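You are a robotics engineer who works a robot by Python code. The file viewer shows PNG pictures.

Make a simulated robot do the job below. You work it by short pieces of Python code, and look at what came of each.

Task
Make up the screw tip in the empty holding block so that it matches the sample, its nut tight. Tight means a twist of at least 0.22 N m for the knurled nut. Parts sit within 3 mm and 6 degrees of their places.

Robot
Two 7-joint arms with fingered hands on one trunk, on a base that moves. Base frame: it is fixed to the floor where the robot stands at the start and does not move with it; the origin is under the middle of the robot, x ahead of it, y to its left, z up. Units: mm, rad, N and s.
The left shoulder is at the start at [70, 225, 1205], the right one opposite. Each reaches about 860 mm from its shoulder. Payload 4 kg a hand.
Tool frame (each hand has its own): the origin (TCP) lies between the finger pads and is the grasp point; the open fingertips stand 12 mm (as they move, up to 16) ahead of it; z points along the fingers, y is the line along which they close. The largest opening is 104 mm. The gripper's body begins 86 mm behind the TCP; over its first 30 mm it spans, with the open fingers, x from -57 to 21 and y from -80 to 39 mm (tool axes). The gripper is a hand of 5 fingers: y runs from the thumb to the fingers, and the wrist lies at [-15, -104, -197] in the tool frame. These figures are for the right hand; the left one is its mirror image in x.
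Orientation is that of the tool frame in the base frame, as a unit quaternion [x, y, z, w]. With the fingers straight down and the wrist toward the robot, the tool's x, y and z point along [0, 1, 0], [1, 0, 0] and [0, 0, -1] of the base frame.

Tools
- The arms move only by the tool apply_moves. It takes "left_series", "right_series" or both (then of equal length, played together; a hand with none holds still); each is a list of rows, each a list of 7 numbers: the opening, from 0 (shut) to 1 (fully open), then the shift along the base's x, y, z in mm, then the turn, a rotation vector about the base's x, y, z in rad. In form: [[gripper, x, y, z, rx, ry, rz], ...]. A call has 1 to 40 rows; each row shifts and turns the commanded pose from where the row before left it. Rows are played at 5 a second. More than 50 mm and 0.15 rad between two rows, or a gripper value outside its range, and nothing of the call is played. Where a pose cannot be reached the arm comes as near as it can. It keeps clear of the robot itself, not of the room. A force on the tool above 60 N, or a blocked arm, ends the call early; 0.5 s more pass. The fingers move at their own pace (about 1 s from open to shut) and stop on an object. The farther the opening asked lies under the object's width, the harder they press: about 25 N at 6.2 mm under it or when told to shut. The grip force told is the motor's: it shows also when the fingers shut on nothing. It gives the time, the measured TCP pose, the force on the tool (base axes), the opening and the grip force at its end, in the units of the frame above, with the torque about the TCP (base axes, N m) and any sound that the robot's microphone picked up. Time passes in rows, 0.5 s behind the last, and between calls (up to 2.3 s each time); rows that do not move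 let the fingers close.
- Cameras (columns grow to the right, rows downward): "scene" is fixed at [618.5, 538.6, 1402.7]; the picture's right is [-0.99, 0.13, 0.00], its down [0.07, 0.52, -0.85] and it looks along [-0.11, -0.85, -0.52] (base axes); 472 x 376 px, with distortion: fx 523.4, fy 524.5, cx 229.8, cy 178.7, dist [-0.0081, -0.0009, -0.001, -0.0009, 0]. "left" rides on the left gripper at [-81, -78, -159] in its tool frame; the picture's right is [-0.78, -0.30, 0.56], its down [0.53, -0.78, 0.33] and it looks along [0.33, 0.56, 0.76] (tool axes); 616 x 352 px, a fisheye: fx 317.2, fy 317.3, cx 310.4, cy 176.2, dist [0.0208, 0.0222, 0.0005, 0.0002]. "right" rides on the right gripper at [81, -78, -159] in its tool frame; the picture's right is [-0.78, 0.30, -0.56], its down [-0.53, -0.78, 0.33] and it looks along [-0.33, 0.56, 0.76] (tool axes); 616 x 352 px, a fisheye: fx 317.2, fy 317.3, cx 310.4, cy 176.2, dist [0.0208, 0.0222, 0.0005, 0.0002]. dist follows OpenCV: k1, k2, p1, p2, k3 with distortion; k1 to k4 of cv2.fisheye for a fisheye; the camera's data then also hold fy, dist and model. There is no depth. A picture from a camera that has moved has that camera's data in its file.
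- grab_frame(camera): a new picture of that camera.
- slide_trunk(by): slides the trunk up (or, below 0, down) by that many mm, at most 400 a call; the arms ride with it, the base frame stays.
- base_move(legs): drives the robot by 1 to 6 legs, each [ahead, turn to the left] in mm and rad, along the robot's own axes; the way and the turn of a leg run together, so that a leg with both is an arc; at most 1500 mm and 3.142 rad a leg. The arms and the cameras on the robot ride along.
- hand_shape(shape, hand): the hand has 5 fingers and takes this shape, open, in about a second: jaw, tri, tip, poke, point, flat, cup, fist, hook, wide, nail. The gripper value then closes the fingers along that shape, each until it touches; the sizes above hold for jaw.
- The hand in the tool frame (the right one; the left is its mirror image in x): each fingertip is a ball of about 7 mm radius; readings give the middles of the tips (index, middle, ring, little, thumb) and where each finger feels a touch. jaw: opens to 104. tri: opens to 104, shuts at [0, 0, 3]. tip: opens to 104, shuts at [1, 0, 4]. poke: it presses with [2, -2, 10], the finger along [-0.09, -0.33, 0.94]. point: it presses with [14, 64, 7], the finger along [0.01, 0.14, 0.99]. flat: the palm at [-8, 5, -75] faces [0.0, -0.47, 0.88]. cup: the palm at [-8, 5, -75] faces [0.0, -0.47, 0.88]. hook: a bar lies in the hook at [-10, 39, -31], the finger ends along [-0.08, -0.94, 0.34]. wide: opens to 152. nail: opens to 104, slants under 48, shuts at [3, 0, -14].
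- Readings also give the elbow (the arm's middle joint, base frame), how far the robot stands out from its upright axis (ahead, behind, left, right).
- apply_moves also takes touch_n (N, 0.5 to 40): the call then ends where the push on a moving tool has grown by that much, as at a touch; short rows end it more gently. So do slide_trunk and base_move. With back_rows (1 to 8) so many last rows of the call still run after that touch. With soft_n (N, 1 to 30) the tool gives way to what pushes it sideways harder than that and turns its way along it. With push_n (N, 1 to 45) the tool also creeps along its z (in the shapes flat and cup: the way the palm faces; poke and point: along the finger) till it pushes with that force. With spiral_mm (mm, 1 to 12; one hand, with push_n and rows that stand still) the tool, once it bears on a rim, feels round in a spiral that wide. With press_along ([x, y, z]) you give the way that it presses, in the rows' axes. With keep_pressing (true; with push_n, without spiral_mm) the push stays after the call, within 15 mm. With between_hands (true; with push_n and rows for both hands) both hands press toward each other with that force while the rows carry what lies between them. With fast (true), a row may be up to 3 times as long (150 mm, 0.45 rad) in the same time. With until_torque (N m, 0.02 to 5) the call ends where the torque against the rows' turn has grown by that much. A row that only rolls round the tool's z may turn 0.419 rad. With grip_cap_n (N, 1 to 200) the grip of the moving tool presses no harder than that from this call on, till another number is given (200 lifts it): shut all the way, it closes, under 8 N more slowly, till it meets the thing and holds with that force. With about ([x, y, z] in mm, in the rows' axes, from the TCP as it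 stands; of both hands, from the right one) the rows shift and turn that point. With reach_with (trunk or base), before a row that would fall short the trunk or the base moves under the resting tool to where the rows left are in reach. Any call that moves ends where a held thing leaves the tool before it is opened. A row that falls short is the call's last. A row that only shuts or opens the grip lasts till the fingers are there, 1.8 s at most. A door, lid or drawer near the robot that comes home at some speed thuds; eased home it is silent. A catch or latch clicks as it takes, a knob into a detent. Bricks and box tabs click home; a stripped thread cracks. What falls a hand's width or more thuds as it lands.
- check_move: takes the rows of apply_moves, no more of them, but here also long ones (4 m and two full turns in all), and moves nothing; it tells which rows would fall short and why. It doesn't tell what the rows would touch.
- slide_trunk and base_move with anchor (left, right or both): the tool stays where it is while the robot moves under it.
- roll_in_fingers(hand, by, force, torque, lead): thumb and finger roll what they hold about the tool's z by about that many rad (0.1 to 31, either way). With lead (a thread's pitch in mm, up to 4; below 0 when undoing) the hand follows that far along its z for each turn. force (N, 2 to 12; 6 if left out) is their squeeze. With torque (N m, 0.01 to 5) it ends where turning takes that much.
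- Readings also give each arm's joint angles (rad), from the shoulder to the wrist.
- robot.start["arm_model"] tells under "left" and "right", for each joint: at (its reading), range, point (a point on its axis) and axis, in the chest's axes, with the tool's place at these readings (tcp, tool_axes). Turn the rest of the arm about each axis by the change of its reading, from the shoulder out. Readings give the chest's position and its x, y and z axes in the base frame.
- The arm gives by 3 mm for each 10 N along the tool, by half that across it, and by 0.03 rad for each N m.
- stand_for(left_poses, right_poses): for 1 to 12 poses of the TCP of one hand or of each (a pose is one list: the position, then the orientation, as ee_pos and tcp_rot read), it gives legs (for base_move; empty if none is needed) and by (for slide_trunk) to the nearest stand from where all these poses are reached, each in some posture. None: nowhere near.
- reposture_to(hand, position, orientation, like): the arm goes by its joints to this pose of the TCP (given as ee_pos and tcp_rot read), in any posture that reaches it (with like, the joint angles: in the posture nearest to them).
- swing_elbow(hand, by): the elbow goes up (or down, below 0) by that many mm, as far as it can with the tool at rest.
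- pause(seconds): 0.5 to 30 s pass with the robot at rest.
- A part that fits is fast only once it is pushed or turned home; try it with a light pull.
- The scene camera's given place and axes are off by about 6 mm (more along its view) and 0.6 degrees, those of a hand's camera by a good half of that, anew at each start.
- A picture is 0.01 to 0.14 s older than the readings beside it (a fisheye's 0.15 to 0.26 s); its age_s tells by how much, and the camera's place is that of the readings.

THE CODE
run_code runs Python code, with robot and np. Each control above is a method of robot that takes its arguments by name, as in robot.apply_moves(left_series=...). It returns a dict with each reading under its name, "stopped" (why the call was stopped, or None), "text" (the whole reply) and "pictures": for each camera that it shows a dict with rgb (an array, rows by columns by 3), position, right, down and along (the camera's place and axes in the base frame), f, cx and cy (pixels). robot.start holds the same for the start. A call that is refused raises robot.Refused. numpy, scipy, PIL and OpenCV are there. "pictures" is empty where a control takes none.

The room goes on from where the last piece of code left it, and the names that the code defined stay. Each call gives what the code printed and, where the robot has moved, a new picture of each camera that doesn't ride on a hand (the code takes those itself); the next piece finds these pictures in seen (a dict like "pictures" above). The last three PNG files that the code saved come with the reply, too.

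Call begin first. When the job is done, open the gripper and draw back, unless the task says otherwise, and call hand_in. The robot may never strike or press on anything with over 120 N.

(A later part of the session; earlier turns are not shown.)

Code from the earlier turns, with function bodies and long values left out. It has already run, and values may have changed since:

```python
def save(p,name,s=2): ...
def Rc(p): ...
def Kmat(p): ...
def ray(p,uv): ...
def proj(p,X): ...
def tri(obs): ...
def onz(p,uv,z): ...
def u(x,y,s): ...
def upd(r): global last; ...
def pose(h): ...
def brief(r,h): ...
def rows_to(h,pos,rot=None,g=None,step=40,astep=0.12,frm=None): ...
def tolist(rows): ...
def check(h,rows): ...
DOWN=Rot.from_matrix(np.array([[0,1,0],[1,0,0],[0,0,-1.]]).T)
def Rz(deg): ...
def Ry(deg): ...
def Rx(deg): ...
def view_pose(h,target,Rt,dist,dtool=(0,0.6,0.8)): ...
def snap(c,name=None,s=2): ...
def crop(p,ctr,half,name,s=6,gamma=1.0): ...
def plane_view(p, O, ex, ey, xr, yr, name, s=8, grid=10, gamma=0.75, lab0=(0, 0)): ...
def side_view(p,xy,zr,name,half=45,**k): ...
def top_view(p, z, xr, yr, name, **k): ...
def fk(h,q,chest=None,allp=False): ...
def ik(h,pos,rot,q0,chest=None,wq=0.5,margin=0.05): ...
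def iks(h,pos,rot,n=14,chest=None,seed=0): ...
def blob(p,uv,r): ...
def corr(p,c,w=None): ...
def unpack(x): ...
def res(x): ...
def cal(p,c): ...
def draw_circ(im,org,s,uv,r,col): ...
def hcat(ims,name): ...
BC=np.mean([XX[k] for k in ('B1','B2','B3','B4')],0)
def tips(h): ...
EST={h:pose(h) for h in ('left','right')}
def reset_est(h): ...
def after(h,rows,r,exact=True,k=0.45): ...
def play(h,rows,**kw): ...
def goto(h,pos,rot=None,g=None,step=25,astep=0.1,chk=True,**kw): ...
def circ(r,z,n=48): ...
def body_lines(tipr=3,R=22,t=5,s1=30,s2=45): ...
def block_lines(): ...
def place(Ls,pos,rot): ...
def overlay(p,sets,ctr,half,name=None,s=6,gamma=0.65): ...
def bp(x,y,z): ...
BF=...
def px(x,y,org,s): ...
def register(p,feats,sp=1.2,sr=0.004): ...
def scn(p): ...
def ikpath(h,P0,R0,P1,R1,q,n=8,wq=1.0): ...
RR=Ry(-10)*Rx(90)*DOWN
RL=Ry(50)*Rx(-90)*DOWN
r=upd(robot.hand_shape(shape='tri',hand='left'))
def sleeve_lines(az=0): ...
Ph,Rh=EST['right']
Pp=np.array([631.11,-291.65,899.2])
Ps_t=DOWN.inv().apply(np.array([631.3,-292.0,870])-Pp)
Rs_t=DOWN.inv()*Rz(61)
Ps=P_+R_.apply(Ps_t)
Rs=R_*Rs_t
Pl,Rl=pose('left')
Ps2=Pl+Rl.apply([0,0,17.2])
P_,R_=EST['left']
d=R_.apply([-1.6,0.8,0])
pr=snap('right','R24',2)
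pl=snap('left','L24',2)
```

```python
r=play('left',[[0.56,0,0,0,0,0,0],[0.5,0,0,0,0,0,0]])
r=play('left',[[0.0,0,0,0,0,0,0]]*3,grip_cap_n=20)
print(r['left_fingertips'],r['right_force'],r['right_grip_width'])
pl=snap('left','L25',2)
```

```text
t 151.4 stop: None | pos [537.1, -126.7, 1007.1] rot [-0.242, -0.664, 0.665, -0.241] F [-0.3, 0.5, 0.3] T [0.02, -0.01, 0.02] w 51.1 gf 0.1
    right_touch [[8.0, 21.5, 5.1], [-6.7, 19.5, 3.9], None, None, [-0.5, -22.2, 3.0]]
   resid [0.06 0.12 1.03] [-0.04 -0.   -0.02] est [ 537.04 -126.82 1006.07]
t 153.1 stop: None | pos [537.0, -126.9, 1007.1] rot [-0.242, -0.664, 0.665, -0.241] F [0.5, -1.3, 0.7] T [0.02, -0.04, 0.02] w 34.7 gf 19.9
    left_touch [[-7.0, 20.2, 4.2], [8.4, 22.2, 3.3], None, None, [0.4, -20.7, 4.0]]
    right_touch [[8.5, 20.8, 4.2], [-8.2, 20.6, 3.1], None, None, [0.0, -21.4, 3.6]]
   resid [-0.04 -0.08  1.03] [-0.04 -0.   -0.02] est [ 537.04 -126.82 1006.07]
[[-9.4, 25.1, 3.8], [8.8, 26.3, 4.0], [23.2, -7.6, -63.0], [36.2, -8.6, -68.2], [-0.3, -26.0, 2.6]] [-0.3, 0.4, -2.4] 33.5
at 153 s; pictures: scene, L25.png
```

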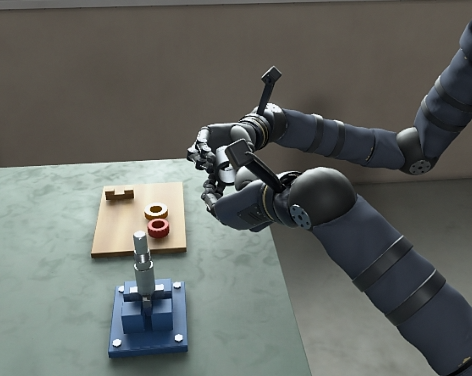

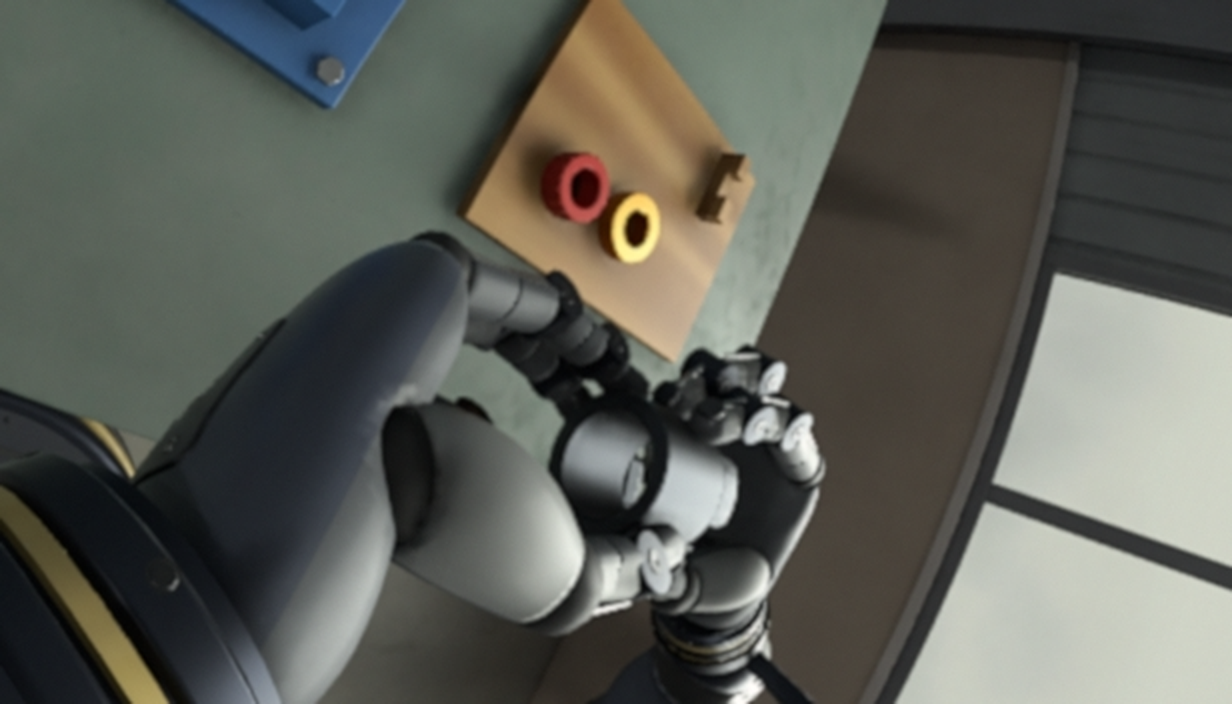

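```python
r=play('right',[[0.4,0,0,0,0,0,0],[0.5,0,0,0,0,0,0],[0.6,0,0,0,0,0,0],[0.65,0,0,0,0,0,0]])
print(r['left_force'],r['left_grip_width'])
r=play('right',[[0.65,0,-8,0,0,0,0]]*8,touch_n=3)
print(r['left_force'],r['left_grip_width'])
pl=snap('left','L26',2); pr=snap('right','R26',2)
```

```text
t 155.0 stop: None | pos [536.6, -149.2, 1005.7] rot [0.457, 0.54, 0.542, -0.454] F [0.3, 0.3, -0.1] T [0.01, -0.03, -0.01] w 67.2 gf 0.1
    left_touch [[-6.8, 21.0, 3.9], [7.6, 22.1, 3.1], None, None, [-1.2, -20.7, 2.6]]
   resid [0.97 0.35 0.52] [-0.04  0.13 -0.19] est [ 535.63 -149.55 1005.18]
[-0.5, 0.4, 0.3] 34.4
t 158.0 stop: None | pos [536.5, -211.7, 1006.2] rot [0.457, 0.54, 0.542, -0.454] F [0.2, 0.0, -0.8] T [-0.03, 0.02, 0.01] w 67.6 gf 0.0
    left_touch [[-6.8, 21.3, 4.1], [7.1, 21.9, 3.5], None, None, [-2.0, -20.6, 3.1]]
   resid [0.87 1.85 1.02] [-0.04  0.13 -0.19] est [ 536.02 -212.72 1005.64]
[0.1, -0.5, 0.6] 34.4
at 158 s; pictures: scene, L26.png, R26.png
```

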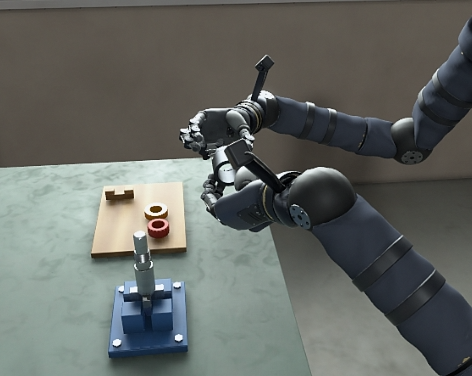

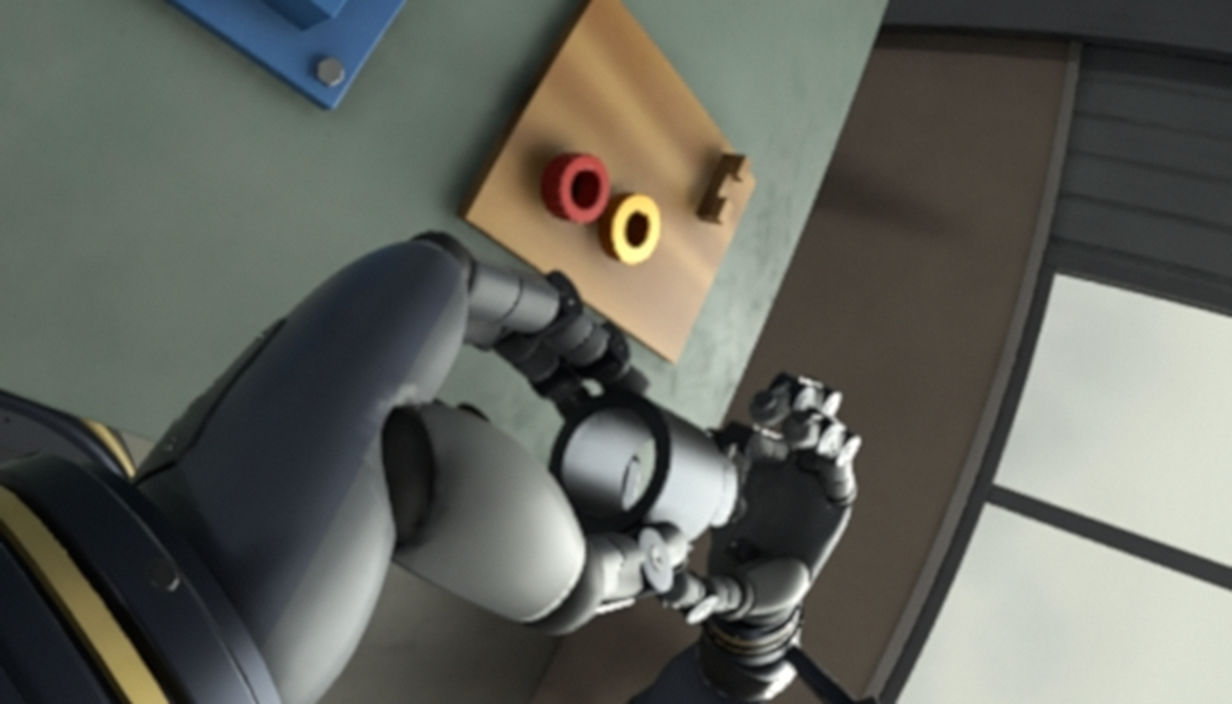

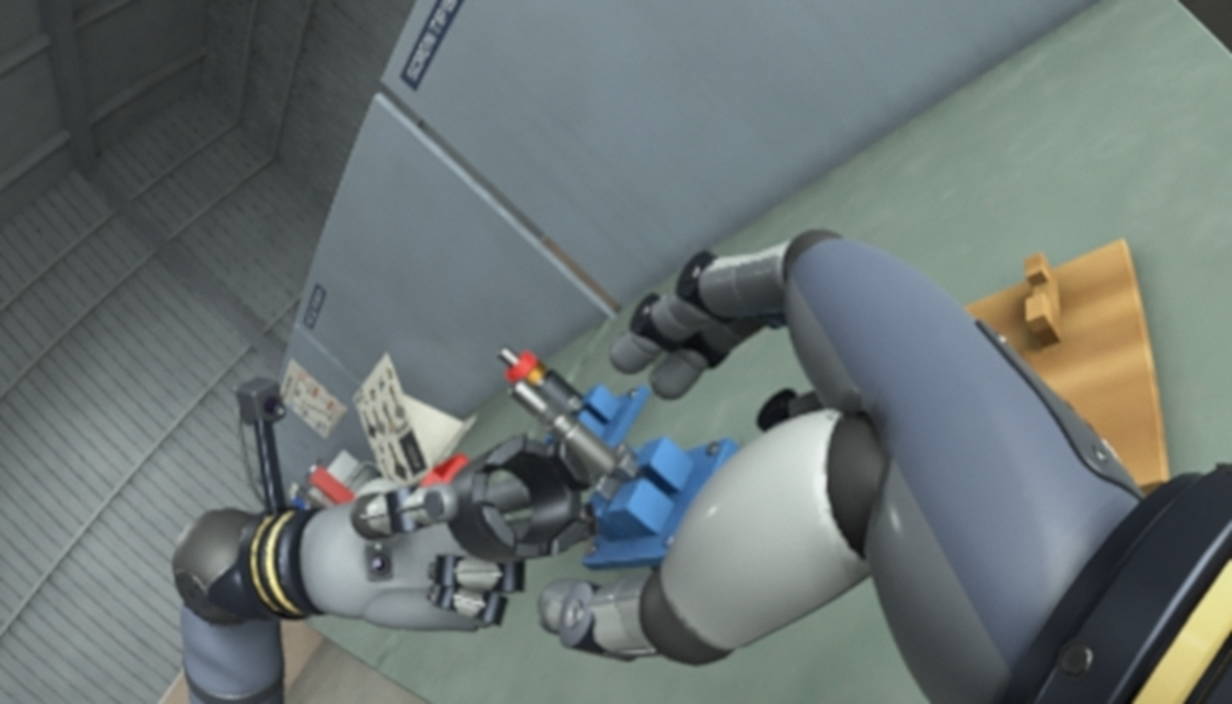

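```python
RSL=Rz(-15.7)*DOWN
goto('left',[560,0,1070],Rz(-10)*Rx(-20)*DOWN,step=12,astep=0.06)
goto('left',[664,11,1062],RSL,step=12,astep=0.06)
ROR=Rz(20)*Ry(-40)*DOWN
goto('right',[600,-200,1000],Rz(15)*Ry(-30)*DOWN,g=0.3,step=20)
goto('right',[648,-120,970],ROR,step=15,touch_n=4)
pl=snap('left','L27',2); pr=snap('right','R27',2); ps=snap('scene','S27',0)
```

```text
t 163.6 stop: None | pos [559.5, 2.1, 1073.0] rot [0.755, 0.632, -0.13, 0.112] F [0.6, -0.5, -2.9] T [-0.03, -0.01, -0.01] w 34.4 gf 20.2
    left_touch [[-6.6, 20.1, 4.0], [6.9, 22.8, 2.5], None, None, [-0.8, -21.9, 3.1]]
   resid [-0.5  2.1  3. ] [ 0.18 -0.31 -0.09] est [ 559.78    0.95 1071.35]
t 165.8 stop: None | pos [665.3, 10.1, 1062.2] rot [0.796, 0.605, -0.001, 0.0] F [0.0, -0.1, -2.0] T [0.0, 0.0, -0.01] w 34.4 gf 20.3
    left_touch [[-6.9, 20.5, 3.4], [7.6, 21.7, 2.7], None, None, [-0.7, -21.5, 3.2]]
   resid [ 1.3 -0.9  0.2] [-0.07  0.09  0.17] est [ 664.59   10.59 1062.09]
t 169.5 stop: None | pos [601.1, -201.5, 998.2] rot [0.587, 0.768, 0.203, 0.158] F [-0.1, 0.0, 0.1] T [-0.02, 0.0, -0.03] w 32.1 gf 0.1
    left_touch [[-7.3, 21.5, 4.1], [6.4, 22.0, 3.8], None, None, [-0.9, -21.5, 3.4]]
   resid [ 1.1 -1.5 -1.8] [-0.29  0.12  0.15] est [ 600.49 -200.67  999.19]
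t 173.9 stop: None | pos [644.8, -119.2, 968.8] rot [0.538, 0.77, 0.281, 0.195] F [0.4, -0.4, 0.6] T [-0.01, 0.03, -0.01] w 32.1 gf 0.1
    left_touch [[-7.4, 21.0, 3.4], [7.0, 21.3, 2.8], None, None, [-1.0, -22.4, 3.0]]
   resid [-3.2  0.8 -1.2] [0.12 0.03 0.16] est [ 646.56 -119.64  969.46]
at 174 s; pictures: scene, L27.png, R27.png
```

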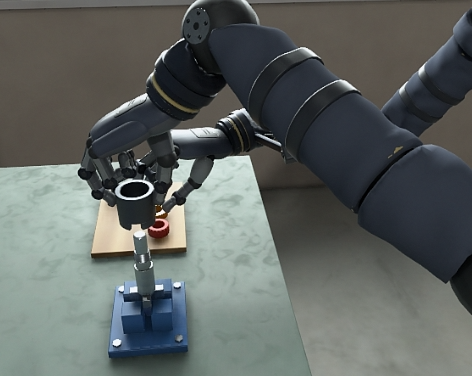

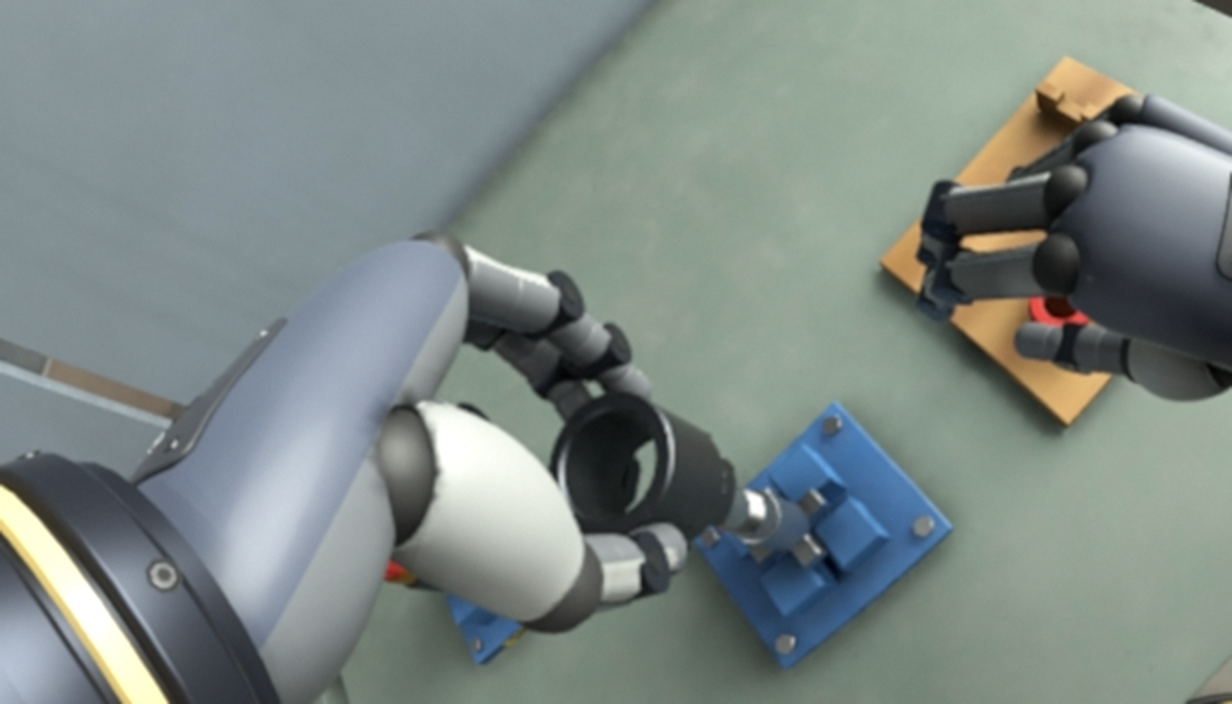

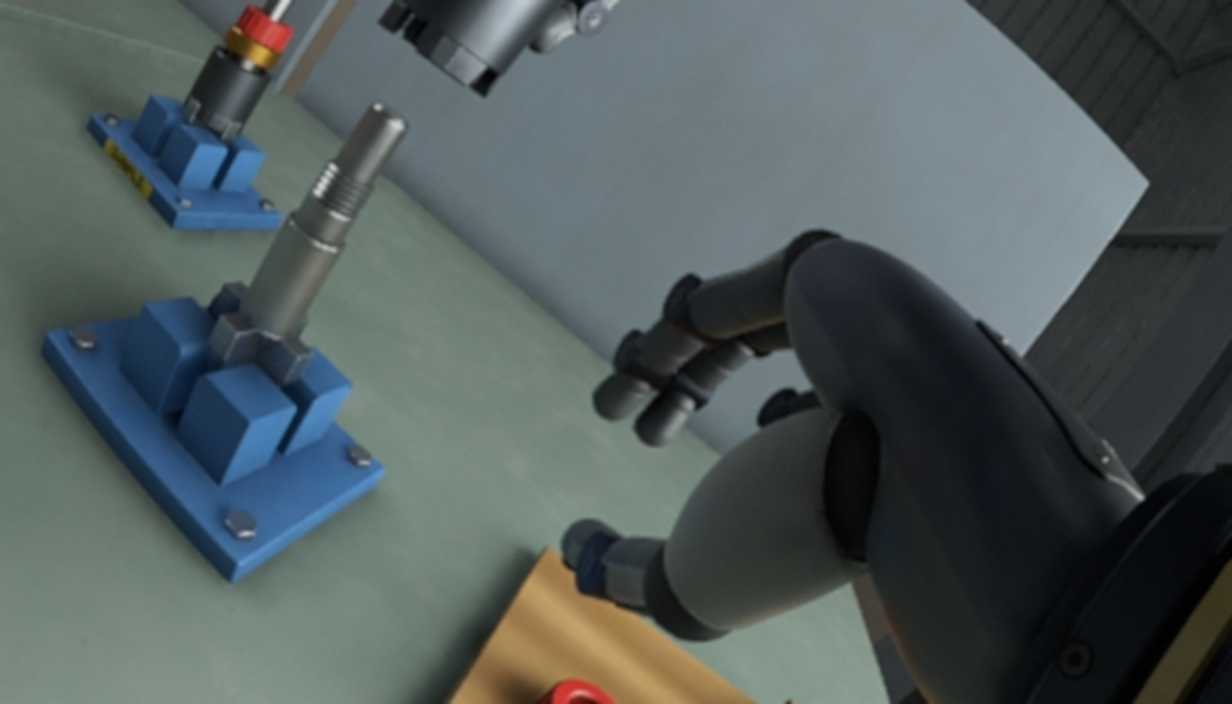

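```python
goto('left',[664.2,10.9,1048],RSL,step=4,touch_n=3)
pr=snap('right','R28',0); ps=snap('scene','S28',0)
r28=register(cal(pr,'r'),[(BF[k],u(*v,2)) for k,v in dict(B1=(84,336),B2=(240,521),B4=(360,454),P2=(249,412),P4=(352,385)).items()])
def two(zr,half=35,s=7,tag=None):
    pr=snap('right',tag and 'R'+tag,0); ps=snap('scene',tag and 'S'+tag,0)
    hcat([side_view(r28|{'rgb':pr['rgb']},BC[:2],zr,None,half=half,s=s,grid=5,gamma=0.6),side_view(scn(ps),BC[:2],zr,None,half=half,s=s,grid=5,gamma=0.6)],'c1.png')
two((900,1065),s=7); print(r28['position'])
```

```text
t 175.2 stop: None | pos [662.8, 12.2, 1049.3] rot [0.796, 0.605, 0.002, 0.002] F [-0.5, 0.4, -2.2] T [0.03, 0.02, 0.01] w 34.3 gf 20.3
    left_touch [[-7.4, 21.2, 4.0], [6.9, 21.0, 3.1], None, None, [-0.3, -21.8, 2.7]]
   resid [-1.4  1.3  1.3] [-0.04 -0.32  0.17] est [ 663.57   11.48 1048.58]
reg [ 0.01 -2.58 -1.29] [ 0.27 -0.42  0.27] rms px 1.1820462525240556
[ 472.2  -102.81 1035.  ]
at 175 s; pictures: scene, c1.png
```

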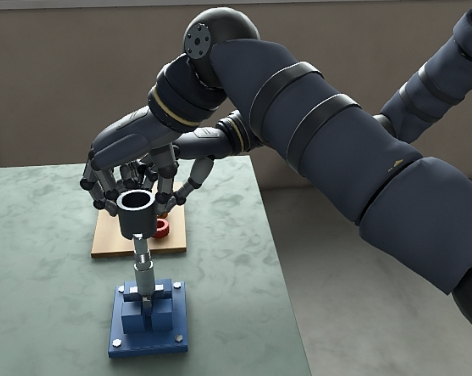

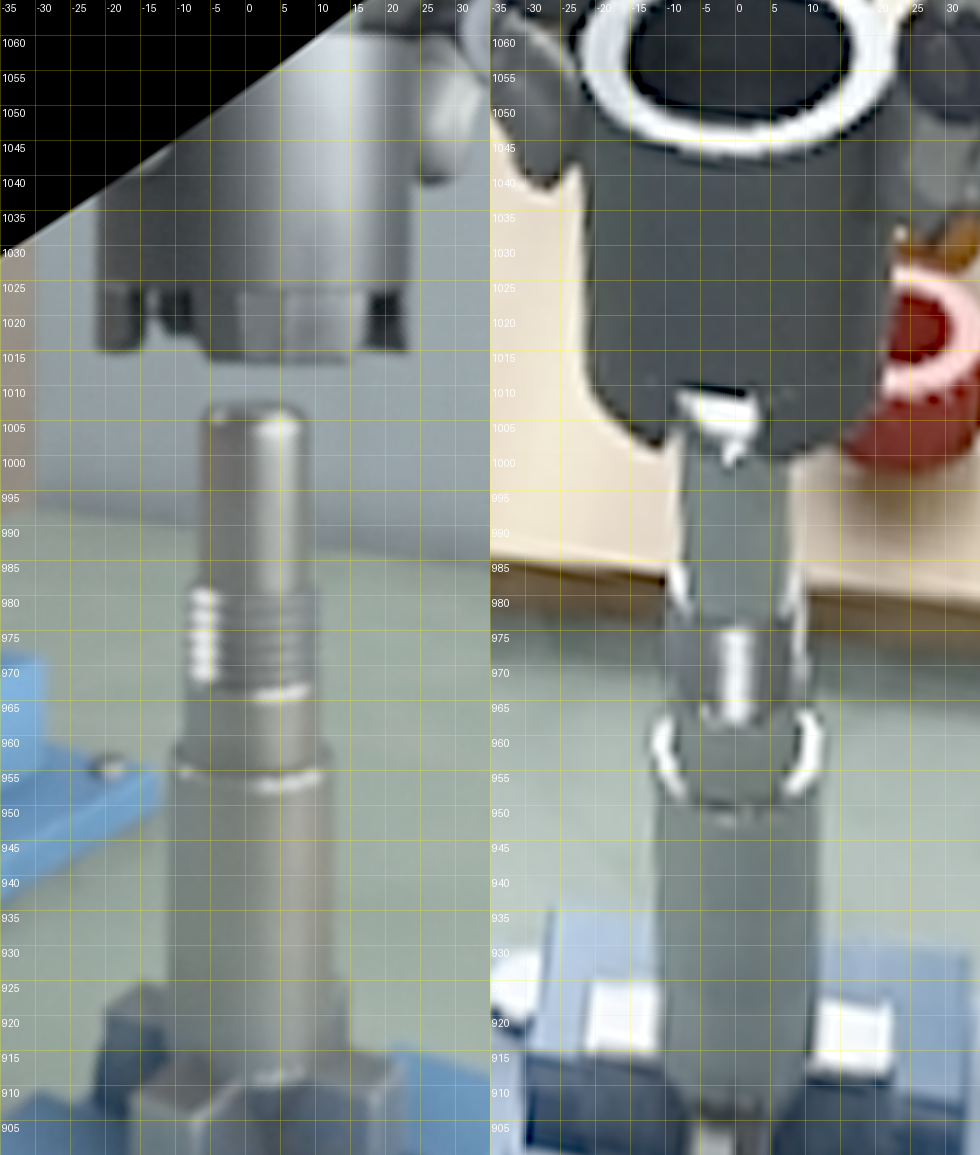

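```python
r=play('left',[[0,0,0,-3,0,0,0]]*31,touch_n=3)
two((890,1030),s=8)
```

```text
t 181.8 stop: None | pos [664.1, 10.7, 957.2] rot [0.798, 0.602, 0.0, 0.001] F [1.2, 1.0, -2.2] T [-0.04, -0.01, 0.01] w 34.5 gf 20.8
    left_touch [[-5.9, 21.2, 4.6], [7.4, 21.3, 3.1], None, None, [-1.9, -21.5, 2.4]]
   resid [ 0.53 -0.79  1.62] [-0.07  0.08 -0.32] est [663.81  11.13 956.31]
at 182 s; pictures: scene, c1.png
```

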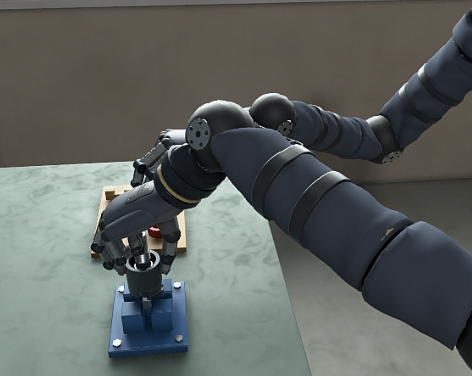

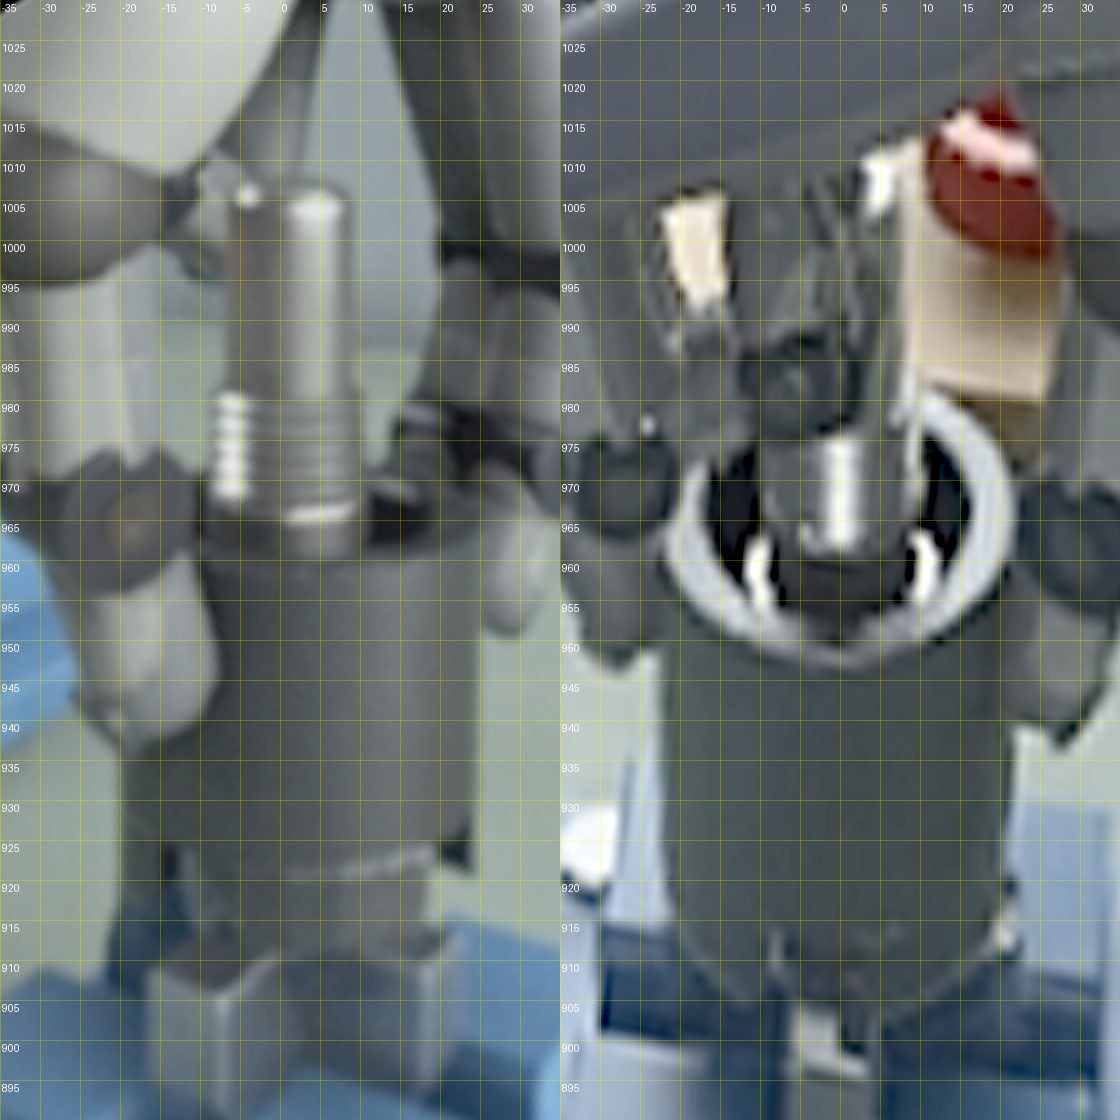

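```python
r=play('left',[[0,-0.3,1.2,-1,0,0,0]]+[[0,0,0,-1,0,0,0]]*17,touch_n=3.5)
r=play('left',[[0,0,0,0,0,0,0]]*3)
two((890,1030),s=8)
```

```text
t 185.8 stop: stopped in row 17 (left hand): the force on the tool changed by as much as was asked; the commanded pose now lies on the row's line, as far along as the tool got | pos [665.4, 11.2, 944.0] rot [0.798, 0.602, 0.0, 0.001] F [-1.5, 0.2, -1.5] T [0.0, 0.02, 0.04] w 34.3 gf 19.8
    left_touch [[-7.2, 19.9, 3.6], [6.3, 21.2, 3.3], None, None, [-0.3, -22.1, 3.2]]
   resid [ 1.89 -1.13  5.69] [-0.04  0.04 -0.17] est [665.4  11.2 944. ]
t 186.4 stop: None | pos [665.5, 11.2, 943.9] rot [0.798, 0.602, 0.0, 0.001] F [-1.5, 0.7, -1.6] T [0.03, 0.0, 0.07] w 34.3 gf 20.0
    left_touch [[-7.5, 19.7, 2.7], [6.4, 20.8, 3.2], None, None, [-1.4, -23.1, 2.9]]
   resid [ 0.1  0.  -0.1] [0. 0. 0.] est [665.4  11.2 944. ]
at 186 s; pictures: scene, c1.png
```

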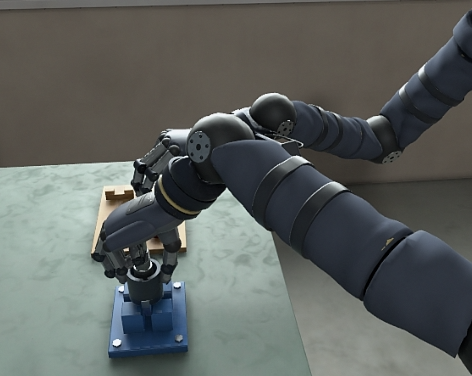

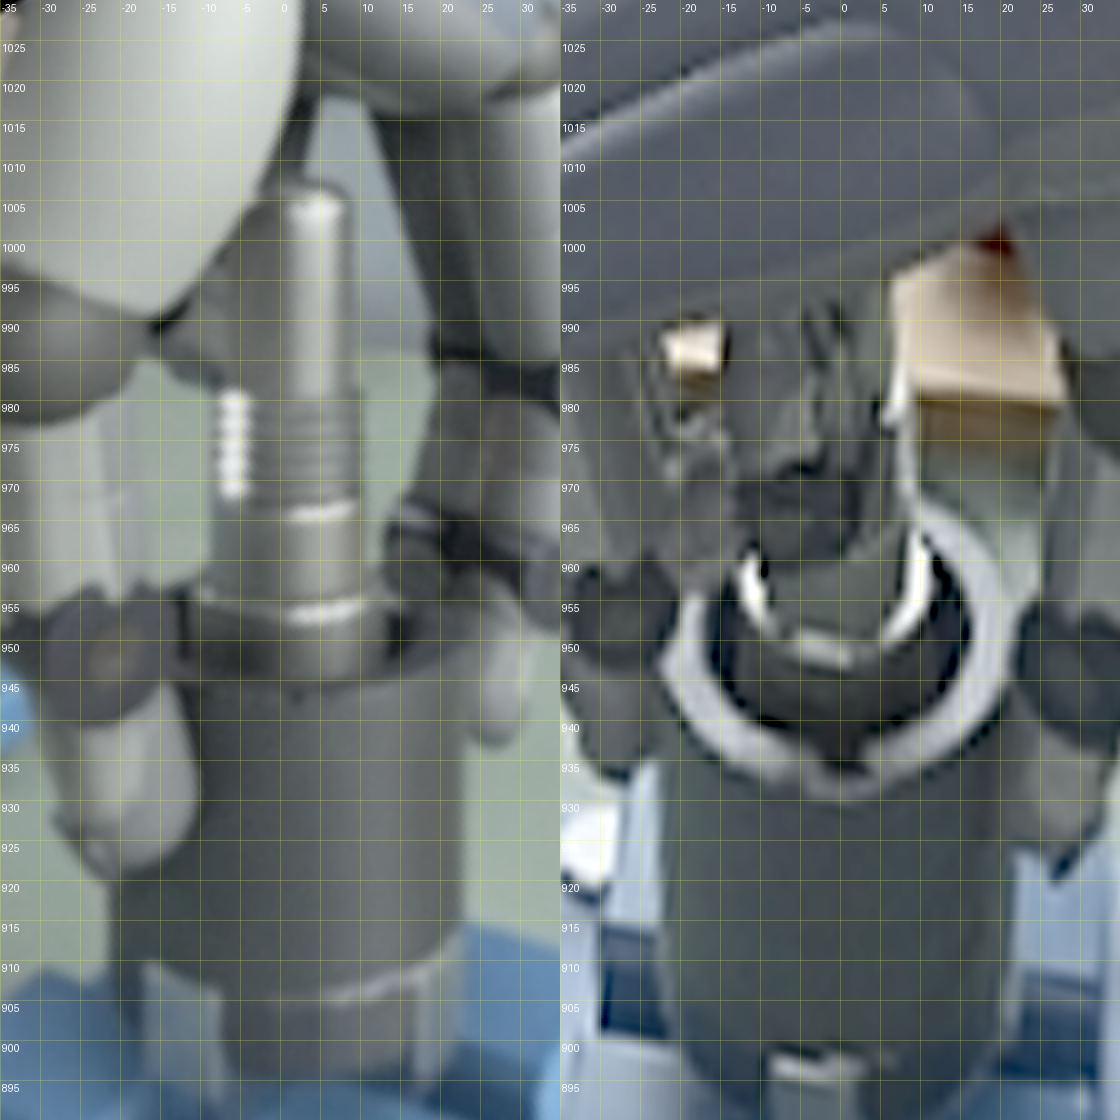

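```python
r=play('left',[[0.38,0,0,0,0,0,0],[0.48,0,0,0,0,0,0],[0.6,0,0,0,0,0,0],[0.6,0,0,0,0,0,0]])
r=play('left',[[0.6,0,0,6,0,0,0]]*16,touch_n=3)
two((890,1030),s=8,tag='30')
pl=snap('left','L30',2)
```

```text
t 188.4 stop: None | pos [664.8, 11.0, 944.3] rot [0.798, 0.602, 0.0, 0.002] F [0.2, -0.2, -0.5] T [-0.04, 0.02, -0.01] w 61.9 gf 0.0
   resid [-0.6 -0.2  0.3] [-0.09 -0.07  0.  ] est [665.4  11.2 944. ]
t 192.6 stop: None | pos [663.1, 11.4, 1039.3] rot [0.798, 0.602, 0.0, 0.002] F [0.1, -1.2, 0.7] T [0.01, 0.02, 0.03] w 62.1 gf 0.0
   resid [-2.3  0.2 -0.7] [-0.09 -0.07  0.  ] est [ 664.37   11.29 1039.68]
at 193 s; pictures: scene, c1.png, L30.png
```

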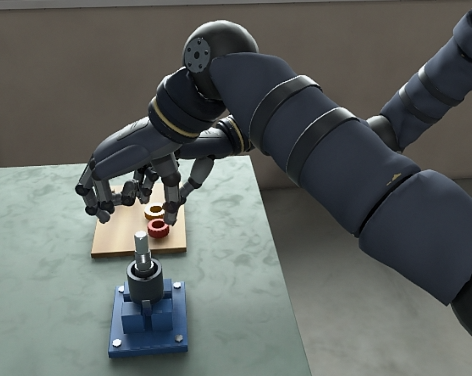

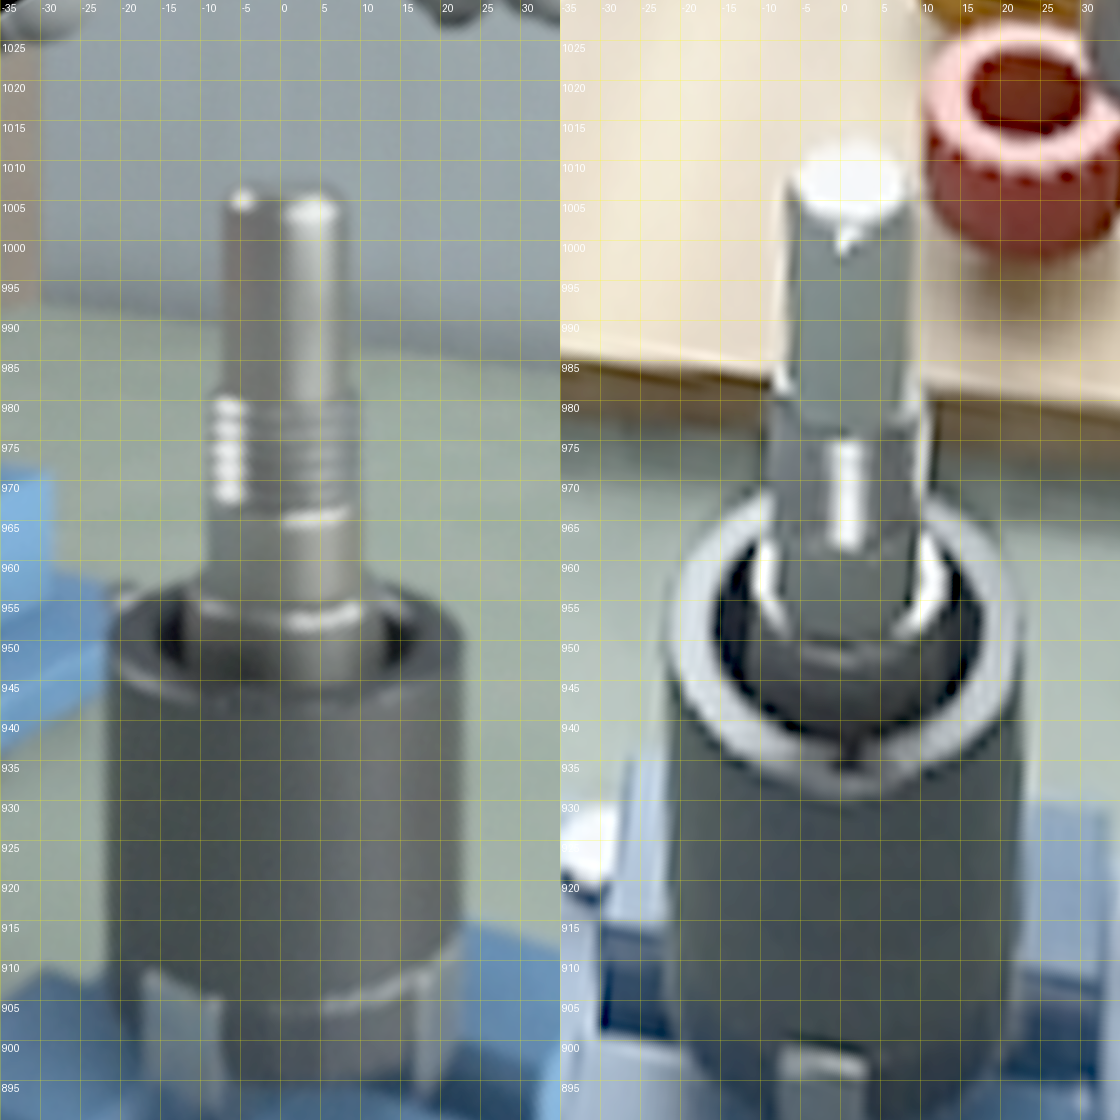

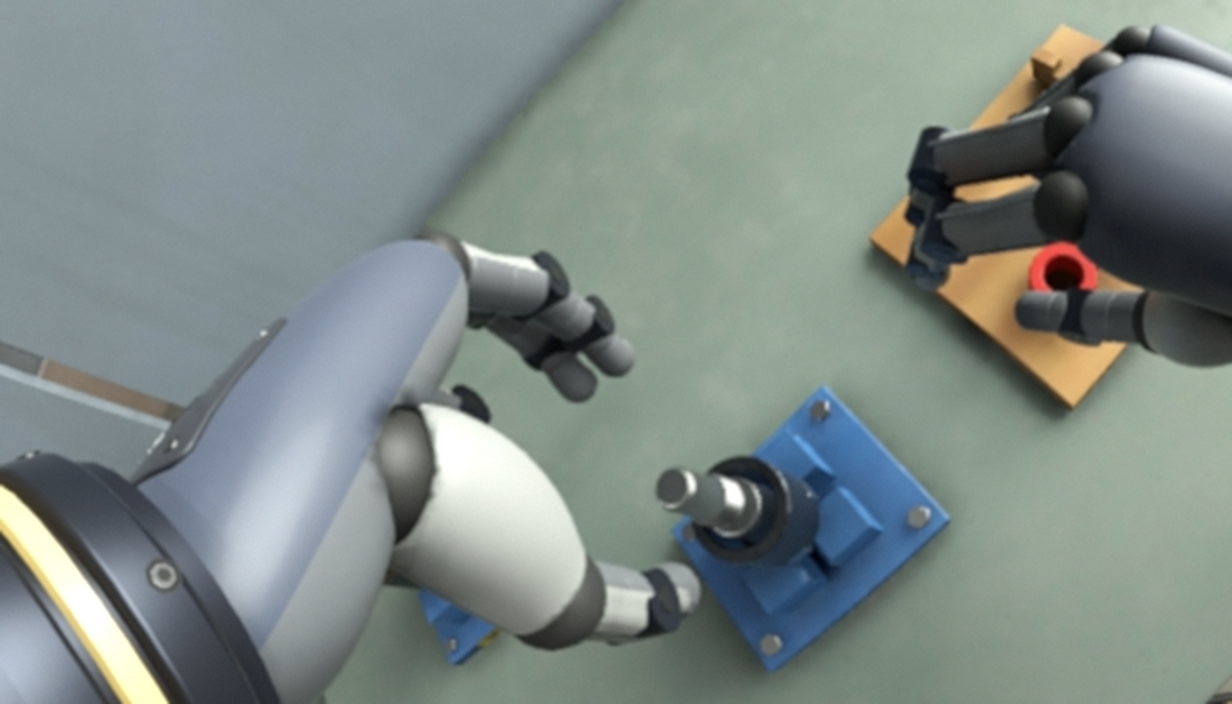

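```python
ROL=Rz(-20)*Ry(-40)*DOWN
goto('left',[630,140,1040],Rz(-20)*Ry(-15)*DOWN,g=0.3,step=15)
goto('left',[630,140,970],ROL,step=15,touch_n=4)
goto('right',[651,-224,960],DOWN,g=0.6,step=20)
goto('right',[651,-223.8,905],DOWN,step=10,touch_n=3)
pr=snap('right','R31',0); pl=snap('left','L31',2)
top_view(cal(pr,'r'),882,(615,690),(-260,-185),'c1.png',s=8,grid=5)
```

```text
t 194.9 stop: None | pos [630.6, 141.2, 1038.1] rot [0.811, 0.57, 0.076, 0.109] F [0.2, 0.4, -0.4] T [-0.02, -0.02, 0.0] w 31.3 gf 0.1
   resid [ 0.6  1.2 -1.9] [-0.15 -0.23  0.19] est [ 630.27  140.54 1039.15]
t 198.0 stop: None | pos [630.4, 141.5, 971.3] rot [0.77, 0.54, 0.196, 0.279] F [0.2, -0.4, 0.1] T [-0.04, 0.01, -0.03] w 31.3 gf 0.0
   resid [0.4 1.5 1.3] [0.08 0.13 0.09] est [630.18 140.67 970.59]
t 199.9 stop: None | pos [649.6, -222.2, 958.4] rot [0.708, 0.706, 0.001, -0.005] F [0.1, 0.5, 0.2] T [-0.02, 0.0, -0.01] w 60.4 gf 0.1
   resid [-1.4  1.8 -1.6] [ 0.49  0.32 -0.16] est [ 650.37 -223.19  959.28]
t 202.7 stop: None | pos [650.0, -224.2, 905.2] rot [0.707, 0.707, 0.0, 0.004] F [0.2, -0.1, -0.5] T [0.02, -0.03, -0.02] w 60.4 gf 0.0
   resid [-1.  -0.4  0.2] [-0.32 -0.32 -0.  ] est [ 650.55 -223.98  905.09]
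at 203 s; pictures: scene, L31.png, c1.png
```

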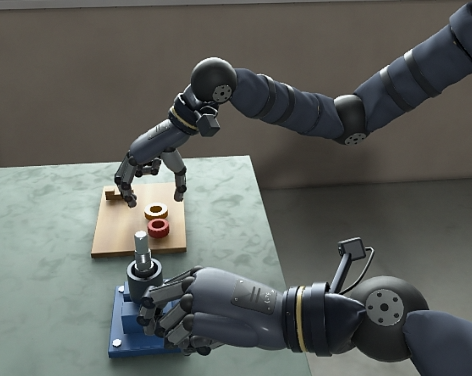

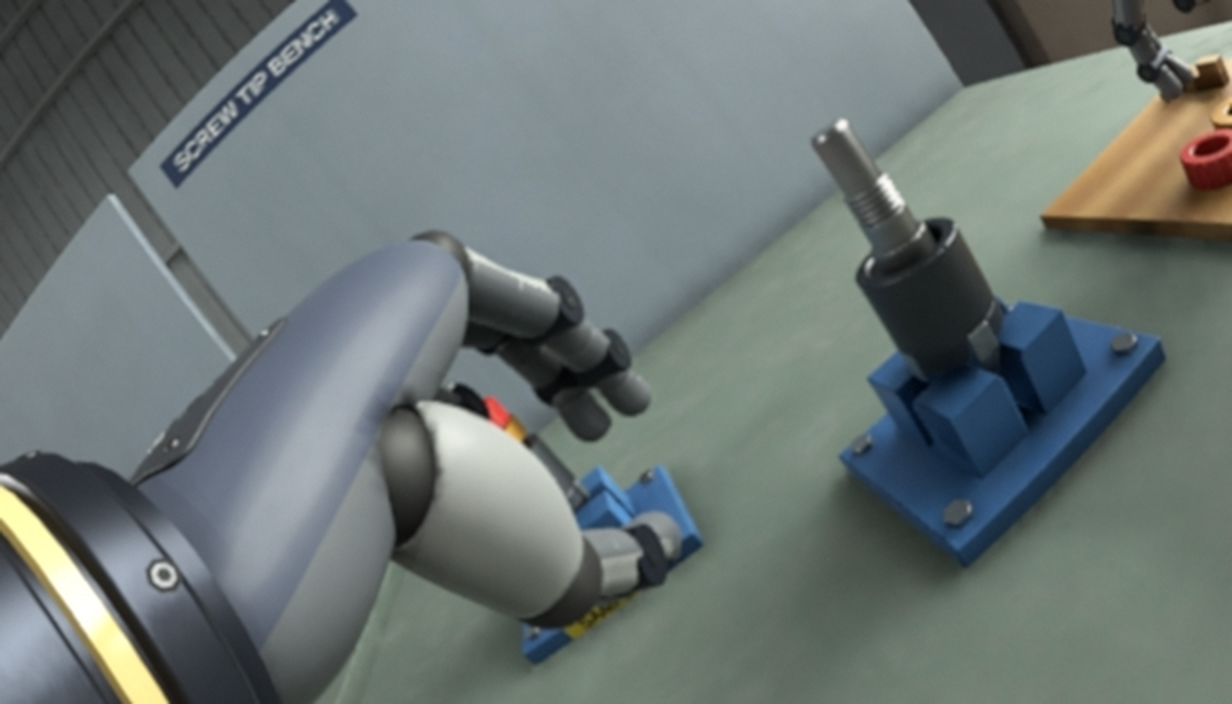

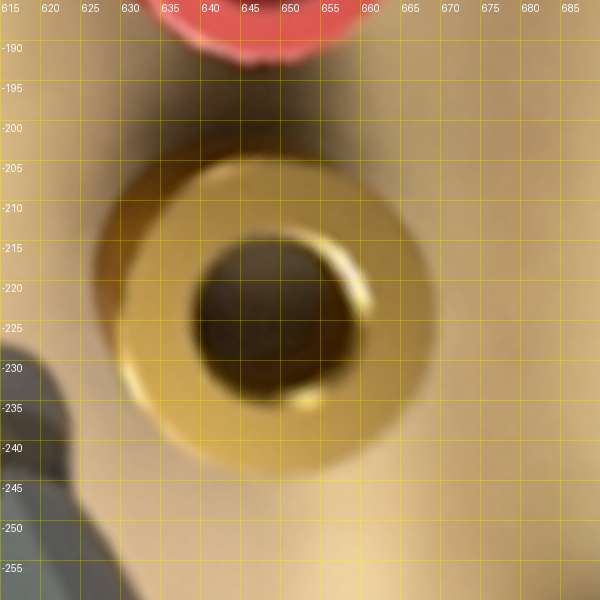

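```python
r=play('right',[[0.54,0,-0.4,-4,0,0,0]]+[[0.54,0,0,-4,0,0,0]]*3,touch_n=3)
r=play('right',[[0.54,0,0,-1,0,0,0]]*11,touch_n=2.5)
print(r['right_fingertips'])
pr=snap('right','R32',2)
```

```text
t 203.9 stop: None | pos [650.8, -224.5, 888.4] rot [0.707, 0.707, 0.0, 0.004] F [-0.3, 0.3, -0.1] T [-0.01, 0.0, -0.01] w 55.3 gf 0.0
   resid [ 0.25 -0.12 -0.69] [-0.18 -0.18 -0.  ] est [ 650.66 -224.43  888.78]
t 206.8 stop: stopped in row 11 (right hand): the force on the tool changed by as much as was asked; the commanded pose now lies on the row's line, as far along as the tool got | pos [651.0, -224.3, 881.6] rot [0.707, 0.707, 0.0, 0.003] F [-0.1, 0.0, 0.7] T [0.03, 0.02, 0.01] w 55.5 gf 0.1
    right_touch [None, None, None, None, [4.6, -40.1, 12.5]]
   resid [0.34 0.13 3.82] [-0.02 -0.02  0.  ] est [ 651.  -224.3  881.6]
[[8.4, 35.0, 4.4], [-8.2, 35.2, 4.0], [-25.0, -7.5, -54.7], [-36.2, -8.6, -62.0], [0.2, -36.7, 3.1]]
at 207 s; pictures: scene, R32.png
```

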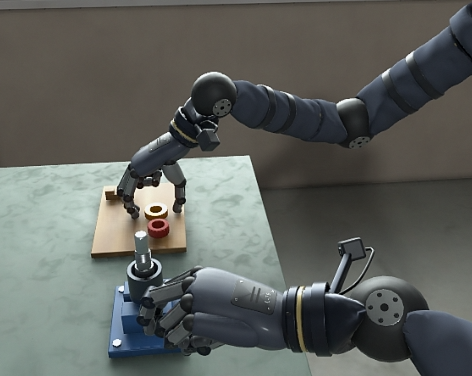

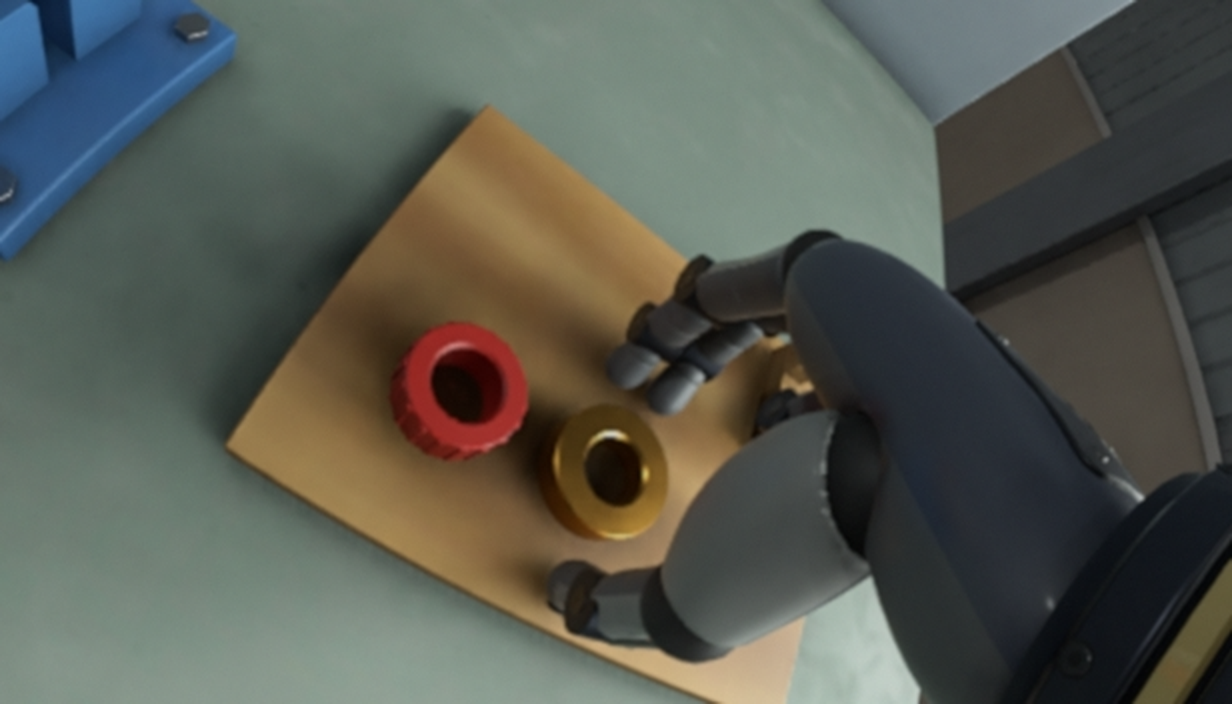

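```python
r=play('right',[[0.54,0,0,0.6,0,0,0],[0.47,0,0,0,0,0,0]])
r=play('right',[[0.0,0,0,0,0,0,0]]*2,grip_cap_n=12)
print(r['right_fingertips'])
pr=snap('right','R33',0)
r=play('right',[[0,0,0,3,0,0,0]]*3+[[0,0,0,8,0,0,0]]*4+[[0,0,0,0,0,0,0]]*3)
pr=snap('right','R34',2)
```

```text
t 207.8 stop: stopped in row 2 (right hand): the held thing left the tool; the commanded pose is now the measured one | pos [650.5, -224.8, 882.0] rot [0.707, 0.707, 0.0, 0.004] F [0.3, 0.1, 1.2] T [0.02, -0.01, 0.01] w 49.8 gf 0.1
   resid [-0.5 -0.5 -0.2] [-0.08 -0.08  0.  ] est [ 650.5 -224.8  882. ]
t 208.7 stop: None | pos [650.3, -224.7, 882.4] rot [0.707, 0.707, 0.0, 0.003] F [0.1, 0.1, 2.2] T [0.02, 0.04, -0.01] w 32.6 gf 0.4
    right_touch [[7.2, 17.7, 6.2], [-6.7, 15.9, 3.8], None, None, [2.1, -26.0, 7.7]]
   resid [-0.2  0.1  0.4] [0.08 0.08 0.  ] est [ 650.5 -224.8  882. ]
[[8.7, 21.4, 5.0], [-9.0, 22.4, 4.6], [-24.1, -6.2, -56.2], [-36.2, -8.6, -62.0], [-1.8, -27.6, 2.3]]
t 210.8 stop: None | pos [649.1, -223.4, 922.1] rot [0.707, 0.707, 0.0, 0.004] F [-0.6, -0.2, -1.9] T [0.01, 0.02, -0.02] w 32.0 gf 11.5
    right_touch [[7.8, 16.5, 3.8], [-6.7, 15.3, 2.4], None, None, [-0.2, -21.5, 3.5]]
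   resid [-1.4  1.4 -0.9] [0. 0. 0.] est [ 649.87 -224.17  922.6 ]
at 211 s; pictures: scene, R34.png
```

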